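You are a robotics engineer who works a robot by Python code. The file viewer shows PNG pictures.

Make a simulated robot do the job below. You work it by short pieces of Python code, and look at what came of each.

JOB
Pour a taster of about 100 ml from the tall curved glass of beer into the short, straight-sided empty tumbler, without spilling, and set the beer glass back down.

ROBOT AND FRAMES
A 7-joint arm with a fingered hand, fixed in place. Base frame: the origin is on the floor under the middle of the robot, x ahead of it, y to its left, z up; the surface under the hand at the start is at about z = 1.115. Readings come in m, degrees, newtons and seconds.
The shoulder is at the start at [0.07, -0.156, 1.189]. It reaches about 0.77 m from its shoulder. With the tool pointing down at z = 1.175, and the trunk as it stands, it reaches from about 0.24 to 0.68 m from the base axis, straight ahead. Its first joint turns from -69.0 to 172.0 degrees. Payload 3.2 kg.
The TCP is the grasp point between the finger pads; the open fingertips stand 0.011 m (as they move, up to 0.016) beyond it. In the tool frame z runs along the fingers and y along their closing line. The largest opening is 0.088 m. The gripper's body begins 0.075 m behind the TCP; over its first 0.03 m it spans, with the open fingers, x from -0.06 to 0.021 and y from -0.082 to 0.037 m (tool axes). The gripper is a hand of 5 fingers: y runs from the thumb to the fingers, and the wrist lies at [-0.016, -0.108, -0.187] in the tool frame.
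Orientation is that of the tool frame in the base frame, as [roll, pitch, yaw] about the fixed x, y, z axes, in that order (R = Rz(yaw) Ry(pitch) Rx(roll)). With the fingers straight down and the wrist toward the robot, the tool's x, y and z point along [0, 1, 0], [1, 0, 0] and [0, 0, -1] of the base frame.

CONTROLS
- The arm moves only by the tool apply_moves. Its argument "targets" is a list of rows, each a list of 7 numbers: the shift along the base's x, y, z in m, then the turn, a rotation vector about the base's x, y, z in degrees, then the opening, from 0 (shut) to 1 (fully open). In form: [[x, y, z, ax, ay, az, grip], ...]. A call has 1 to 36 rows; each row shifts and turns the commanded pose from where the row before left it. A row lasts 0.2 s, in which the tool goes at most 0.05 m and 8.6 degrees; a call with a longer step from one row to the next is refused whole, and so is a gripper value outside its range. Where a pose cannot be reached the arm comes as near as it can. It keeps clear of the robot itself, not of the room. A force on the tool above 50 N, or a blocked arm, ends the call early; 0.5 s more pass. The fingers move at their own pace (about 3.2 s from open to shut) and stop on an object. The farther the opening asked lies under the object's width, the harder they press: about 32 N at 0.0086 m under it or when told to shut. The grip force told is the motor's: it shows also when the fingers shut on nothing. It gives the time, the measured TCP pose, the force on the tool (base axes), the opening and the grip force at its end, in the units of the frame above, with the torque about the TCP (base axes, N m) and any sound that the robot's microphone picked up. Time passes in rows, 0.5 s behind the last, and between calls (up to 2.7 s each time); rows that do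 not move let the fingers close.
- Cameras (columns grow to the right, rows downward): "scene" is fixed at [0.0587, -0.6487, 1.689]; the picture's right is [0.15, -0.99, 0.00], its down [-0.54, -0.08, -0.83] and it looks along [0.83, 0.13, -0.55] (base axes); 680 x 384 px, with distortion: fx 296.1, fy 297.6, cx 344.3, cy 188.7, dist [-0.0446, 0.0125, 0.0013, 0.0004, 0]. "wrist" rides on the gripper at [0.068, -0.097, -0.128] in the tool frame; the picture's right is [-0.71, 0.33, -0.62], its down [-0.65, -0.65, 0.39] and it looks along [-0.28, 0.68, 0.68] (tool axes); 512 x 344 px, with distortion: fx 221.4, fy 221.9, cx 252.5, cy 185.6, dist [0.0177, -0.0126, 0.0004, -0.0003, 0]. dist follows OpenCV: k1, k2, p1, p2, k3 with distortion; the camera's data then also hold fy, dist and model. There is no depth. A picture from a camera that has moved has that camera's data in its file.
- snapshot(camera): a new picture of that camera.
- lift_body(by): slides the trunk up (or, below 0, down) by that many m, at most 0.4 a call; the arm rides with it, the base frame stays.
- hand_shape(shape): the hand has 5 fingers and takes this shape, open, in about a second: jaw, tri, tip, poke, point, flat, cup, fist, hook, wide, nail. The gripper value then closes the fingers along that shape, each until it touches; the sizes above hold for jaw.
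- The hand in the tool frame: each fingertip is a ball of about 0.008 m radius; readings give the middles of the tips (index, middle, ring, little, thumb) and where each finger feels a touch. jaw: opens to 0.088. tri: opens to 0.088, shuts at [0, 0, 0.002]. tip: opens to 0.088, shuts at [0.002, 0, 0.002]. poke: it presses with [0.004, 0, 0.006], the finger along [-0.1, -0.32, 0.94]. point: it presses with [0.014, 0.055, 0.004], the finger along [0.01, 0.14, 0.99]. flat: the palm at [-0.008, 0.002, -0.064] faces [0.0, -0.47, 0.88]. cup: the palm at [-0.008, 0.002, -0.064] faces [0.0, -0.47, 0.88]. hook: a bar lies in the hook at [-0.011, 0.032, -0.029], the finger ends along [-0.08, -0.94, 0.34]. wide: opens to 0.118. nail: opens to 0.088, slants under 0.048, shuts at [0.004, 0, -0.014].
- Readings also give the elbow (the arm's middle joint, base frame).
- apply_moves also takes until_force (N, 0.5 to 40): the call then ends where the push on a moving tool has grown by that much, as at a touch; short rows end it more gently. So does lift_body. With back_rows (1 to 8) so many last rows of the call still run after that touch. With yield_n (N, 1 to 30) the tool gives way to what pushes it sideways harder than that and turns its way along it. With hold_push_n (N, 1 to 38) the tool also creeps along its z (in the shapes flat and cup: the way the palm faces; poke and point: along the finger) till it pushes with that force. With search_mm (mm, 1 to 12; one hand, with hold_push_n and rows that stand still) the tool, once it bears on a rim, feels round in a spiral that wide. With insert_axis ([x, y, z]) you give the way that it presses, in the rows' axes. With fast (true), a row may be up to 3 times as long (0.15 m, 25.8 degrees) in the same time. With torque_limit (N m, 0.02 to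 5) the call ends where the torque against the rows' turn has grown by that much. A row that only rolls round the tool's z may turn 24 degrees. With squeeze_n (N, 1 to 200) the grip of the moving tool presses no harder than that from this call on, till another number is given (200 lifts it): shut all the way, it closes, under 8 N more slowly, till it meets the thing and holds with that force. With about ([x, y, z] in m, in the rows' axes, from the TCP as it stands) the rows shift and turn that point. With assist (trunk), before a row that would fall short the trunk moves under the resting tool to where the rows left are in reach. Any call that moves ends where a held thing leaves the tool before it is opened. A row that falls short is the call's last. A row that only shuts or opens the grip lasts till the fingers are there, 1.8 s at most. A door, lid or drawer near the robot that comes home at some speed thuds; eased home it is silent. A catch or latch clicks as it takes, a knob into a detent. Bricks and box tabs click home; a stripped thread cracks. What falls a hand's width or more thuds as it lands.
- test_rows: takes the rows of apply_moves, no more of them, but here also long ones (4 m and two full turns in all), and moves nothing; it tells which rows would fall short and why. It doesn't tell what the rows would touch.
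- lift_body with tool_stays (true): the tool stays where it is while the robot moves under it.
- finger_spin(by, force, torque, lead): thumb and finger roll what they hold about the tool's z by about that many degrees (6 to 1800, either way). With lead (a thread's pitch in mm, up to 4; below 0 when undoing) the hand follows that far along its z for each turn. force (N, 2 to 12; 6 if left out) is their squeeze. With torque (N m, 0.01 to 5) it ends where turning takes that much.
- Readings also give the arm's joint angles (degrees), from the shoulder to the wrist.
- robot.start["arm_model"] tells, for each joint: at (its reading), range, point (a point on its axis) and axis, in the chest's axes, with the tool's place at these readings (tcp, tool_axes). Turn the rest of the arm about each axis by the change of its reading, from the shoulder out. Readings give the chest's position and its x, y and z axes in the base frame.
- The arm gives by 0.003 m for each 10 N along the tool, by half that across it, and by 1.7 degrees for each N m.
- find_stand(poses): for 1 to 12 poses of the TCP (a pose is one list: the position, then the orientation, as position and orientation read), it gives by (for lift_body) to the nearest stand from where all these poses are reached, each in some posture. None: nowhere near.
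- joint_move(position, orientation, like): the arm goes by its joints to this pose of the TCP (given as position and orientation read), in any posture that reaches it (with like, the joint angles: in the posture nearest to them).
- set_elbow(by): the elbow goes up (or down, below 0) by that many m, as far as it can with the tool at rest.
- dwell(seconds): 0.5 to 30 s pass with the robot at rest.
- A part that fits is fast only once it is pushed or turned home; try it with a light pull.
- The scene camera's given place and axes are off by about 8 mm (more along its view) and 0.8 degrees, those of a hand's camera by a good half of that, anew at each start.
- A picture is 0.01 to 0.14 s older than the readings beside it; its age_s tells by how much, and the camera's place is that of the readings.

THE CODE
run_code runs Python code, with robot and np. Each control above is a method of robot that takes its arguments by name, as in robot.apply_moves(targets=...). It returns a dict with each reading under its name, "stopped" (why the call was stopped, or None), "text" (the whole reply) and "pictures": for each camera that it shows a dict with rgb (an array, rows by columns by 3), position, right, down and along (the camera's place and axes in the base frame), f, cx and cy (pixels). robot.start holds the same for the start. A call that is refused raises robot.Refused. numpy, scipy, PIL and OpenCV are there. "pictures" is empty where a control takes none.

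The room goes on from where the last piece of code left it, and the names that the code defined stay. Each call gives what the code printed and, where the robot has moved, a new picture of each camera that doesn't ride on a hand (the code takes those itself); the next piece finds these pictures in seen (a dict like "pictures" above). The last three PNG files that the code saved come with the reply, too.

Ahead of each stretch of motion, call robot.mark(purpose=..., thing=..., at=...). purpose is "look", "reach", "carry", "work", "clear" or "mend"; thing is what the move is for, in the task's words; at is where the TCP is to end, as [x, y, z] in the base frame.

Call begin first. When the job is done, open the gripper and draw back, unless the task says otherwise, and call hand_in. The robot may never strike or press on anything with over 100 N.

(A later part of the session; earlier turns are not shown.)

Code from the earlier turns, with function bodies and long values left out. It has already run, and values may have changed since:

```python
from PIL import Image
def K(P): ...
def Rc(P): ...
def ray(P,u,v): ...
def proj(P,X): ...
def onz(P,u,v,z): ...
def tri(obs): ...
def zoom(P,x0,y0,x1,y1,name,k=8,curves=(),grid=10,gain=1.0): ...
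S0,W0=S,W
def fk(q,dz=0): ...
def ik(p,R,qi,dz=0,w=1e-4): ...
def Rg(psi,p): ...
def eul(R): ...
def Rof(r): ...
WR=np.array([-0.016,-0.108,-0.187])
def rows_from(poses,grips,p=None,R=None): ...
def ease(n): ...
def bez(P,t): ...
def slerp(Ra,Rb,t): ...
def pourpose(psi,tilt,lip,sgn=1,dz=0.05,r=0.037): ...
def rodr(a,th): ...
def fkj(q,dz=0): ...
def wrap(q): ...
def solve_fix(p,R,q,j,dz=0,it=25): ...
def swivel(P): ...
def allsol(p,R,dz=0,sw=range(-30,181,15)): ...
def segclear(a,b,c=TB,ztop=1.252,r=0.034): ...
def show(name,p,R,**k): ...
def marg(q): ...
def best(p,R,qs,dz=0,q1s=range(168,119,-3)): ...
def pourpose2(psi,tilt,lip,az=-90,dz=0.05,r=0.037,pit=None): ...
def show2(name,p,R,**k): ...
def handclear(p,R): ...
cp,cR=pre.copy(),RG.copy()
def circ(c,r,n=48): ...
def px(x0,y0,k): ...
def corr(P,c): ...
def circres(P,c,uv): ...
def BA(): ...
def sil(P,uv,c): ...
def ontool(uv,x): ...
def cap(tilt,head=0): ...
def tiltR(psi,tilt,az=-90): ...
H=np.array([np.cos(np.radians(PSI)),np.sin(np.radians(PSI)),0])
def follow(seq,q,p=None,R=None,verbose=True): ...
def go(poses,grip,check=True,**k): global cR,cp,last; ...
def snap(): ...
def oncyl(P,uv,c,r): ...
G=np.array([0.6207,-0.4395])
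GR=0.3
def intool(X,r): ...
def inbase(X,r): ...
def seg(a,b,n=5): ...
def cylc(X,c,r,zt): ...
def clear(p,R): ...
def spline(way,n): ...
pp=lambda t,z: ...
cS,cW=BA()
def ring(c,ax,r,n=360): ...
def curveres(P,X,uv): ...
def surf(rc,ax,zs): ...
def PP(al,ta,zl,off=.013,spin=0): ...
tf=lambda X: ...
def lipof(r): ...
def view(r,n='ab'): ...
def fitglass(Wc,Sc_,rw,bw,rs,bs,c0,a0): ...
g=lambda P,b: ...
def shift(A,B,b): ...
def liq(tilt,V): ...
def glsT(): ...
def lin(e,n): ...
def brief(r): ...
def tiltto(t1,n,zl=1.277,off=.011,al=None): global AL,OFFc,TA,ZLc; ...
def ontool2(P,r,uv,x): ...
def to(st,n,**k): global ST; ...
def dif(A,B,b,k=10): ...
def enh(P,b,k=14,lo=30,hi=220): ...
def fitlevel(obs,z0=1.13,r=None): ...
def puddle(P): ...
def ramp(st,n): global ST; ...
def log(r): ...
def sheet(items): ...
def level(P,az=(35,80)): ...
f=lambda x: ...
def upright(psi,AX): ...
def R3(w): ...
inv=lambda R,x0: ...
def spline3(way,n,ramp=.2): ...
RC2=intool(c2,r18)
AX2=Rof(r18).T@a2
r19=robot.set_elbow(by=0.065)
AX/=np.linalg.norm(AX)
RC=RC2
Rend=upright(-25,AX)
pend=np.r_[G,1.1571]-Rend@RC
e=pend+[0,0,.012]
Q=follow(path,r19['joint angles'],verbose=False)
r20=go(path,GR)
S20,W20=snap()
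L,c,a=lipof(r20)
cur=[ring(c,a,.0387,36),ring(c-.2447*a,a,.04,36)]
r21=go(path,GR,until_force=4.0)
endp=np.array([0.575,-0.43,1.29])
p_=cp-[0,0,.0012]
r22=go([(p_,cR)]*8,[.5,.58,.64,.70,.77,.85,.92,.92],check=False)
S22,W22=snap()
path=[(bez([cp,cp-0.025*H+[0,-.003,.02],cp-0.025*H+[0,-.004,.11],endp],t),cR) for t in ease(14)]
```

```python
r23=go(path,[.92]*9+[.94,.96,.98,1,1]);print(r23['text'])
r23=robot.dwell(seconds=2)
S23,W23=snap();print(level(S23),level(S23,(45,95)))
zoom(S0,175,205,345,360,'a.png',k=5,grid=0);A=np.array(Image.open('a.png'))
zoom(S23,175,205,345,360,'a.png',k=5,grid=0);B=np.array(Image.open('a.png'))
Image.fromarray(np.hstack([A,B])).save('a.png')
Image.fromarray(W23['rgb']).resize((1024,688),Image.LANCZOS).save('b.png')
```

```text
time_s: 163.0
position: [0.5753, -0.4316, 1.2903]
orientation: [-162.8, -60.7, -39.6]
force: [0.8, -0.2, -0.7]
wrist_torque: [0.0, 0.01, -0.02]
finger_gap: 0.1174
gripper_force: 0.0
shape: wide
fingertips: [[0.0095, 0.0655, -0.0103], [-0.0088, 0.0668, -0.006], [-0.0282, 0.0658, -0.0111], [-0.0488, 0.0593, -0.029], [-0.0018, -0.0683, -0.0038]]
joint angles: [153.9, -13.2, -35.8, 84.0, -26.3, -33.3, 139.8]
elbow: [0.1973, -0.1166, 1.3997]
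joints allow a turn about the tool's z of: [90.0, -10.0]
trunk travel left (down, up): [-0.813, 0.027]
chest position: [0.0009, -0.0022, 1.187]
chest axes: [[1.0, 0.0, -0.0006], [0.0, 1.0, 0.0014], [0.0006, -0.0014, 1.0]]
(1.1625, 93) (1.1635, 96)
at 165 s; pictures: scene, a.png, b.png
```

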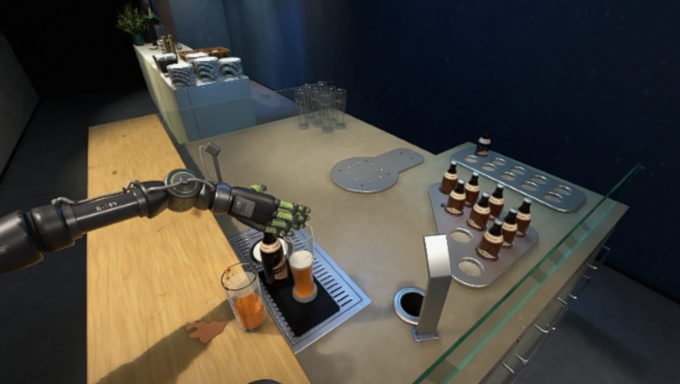

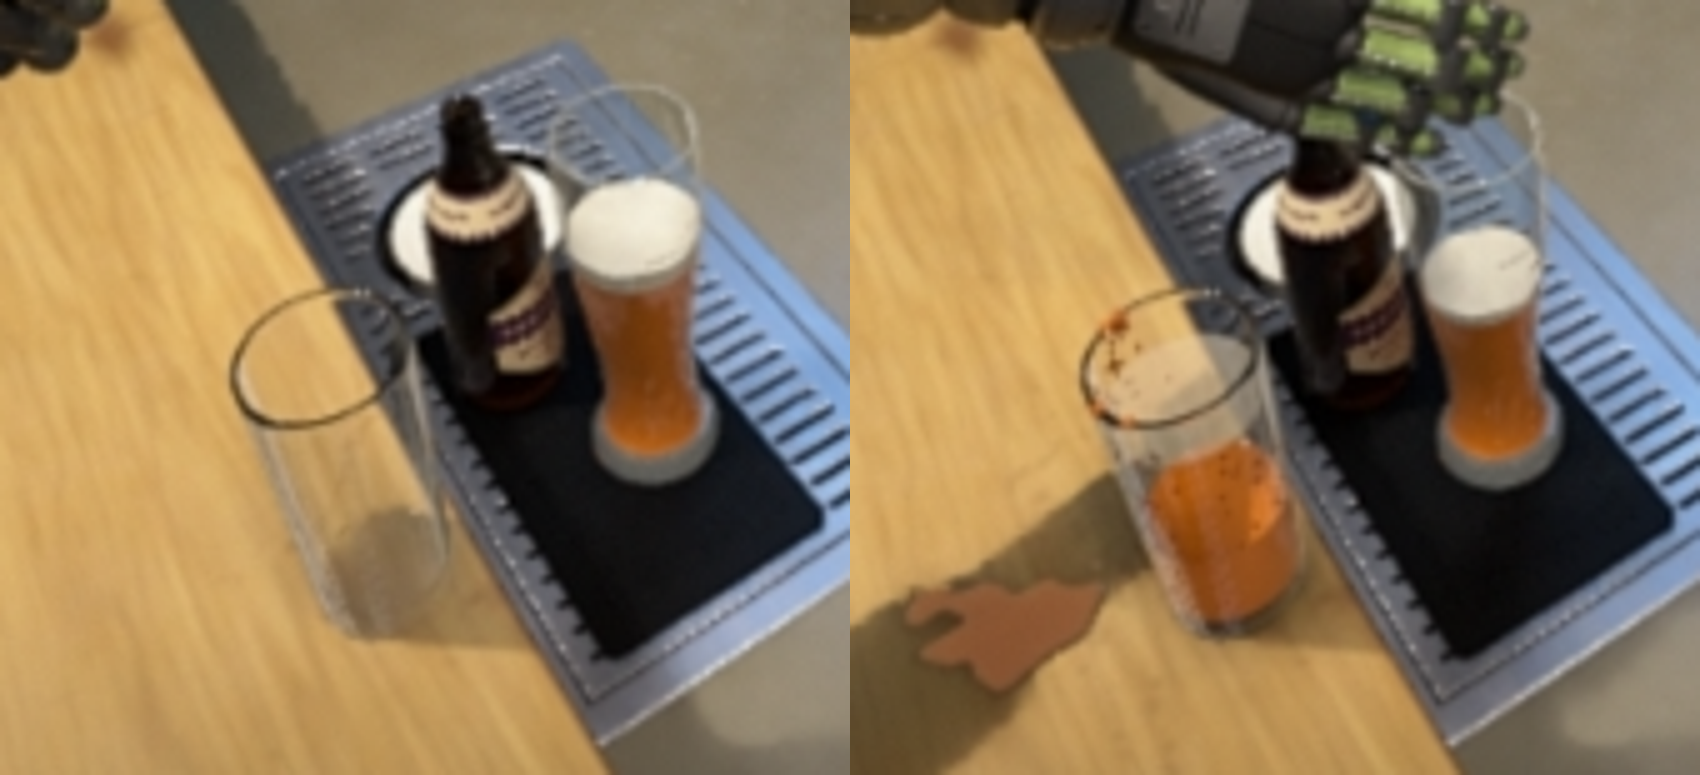

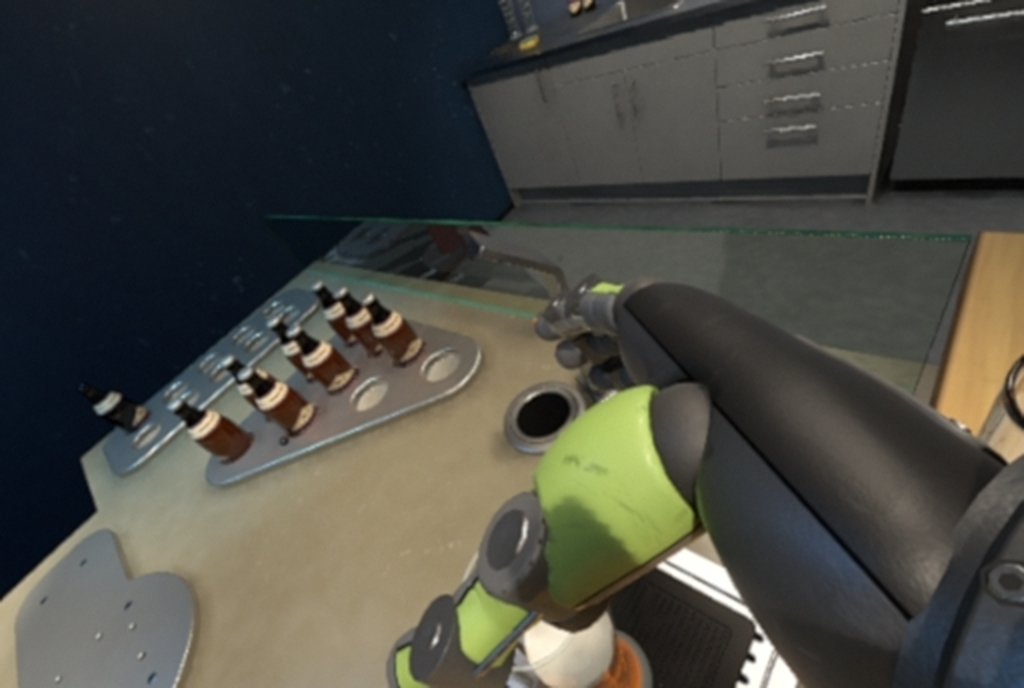

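Request:
hand_in()

```text
Handed in.
```

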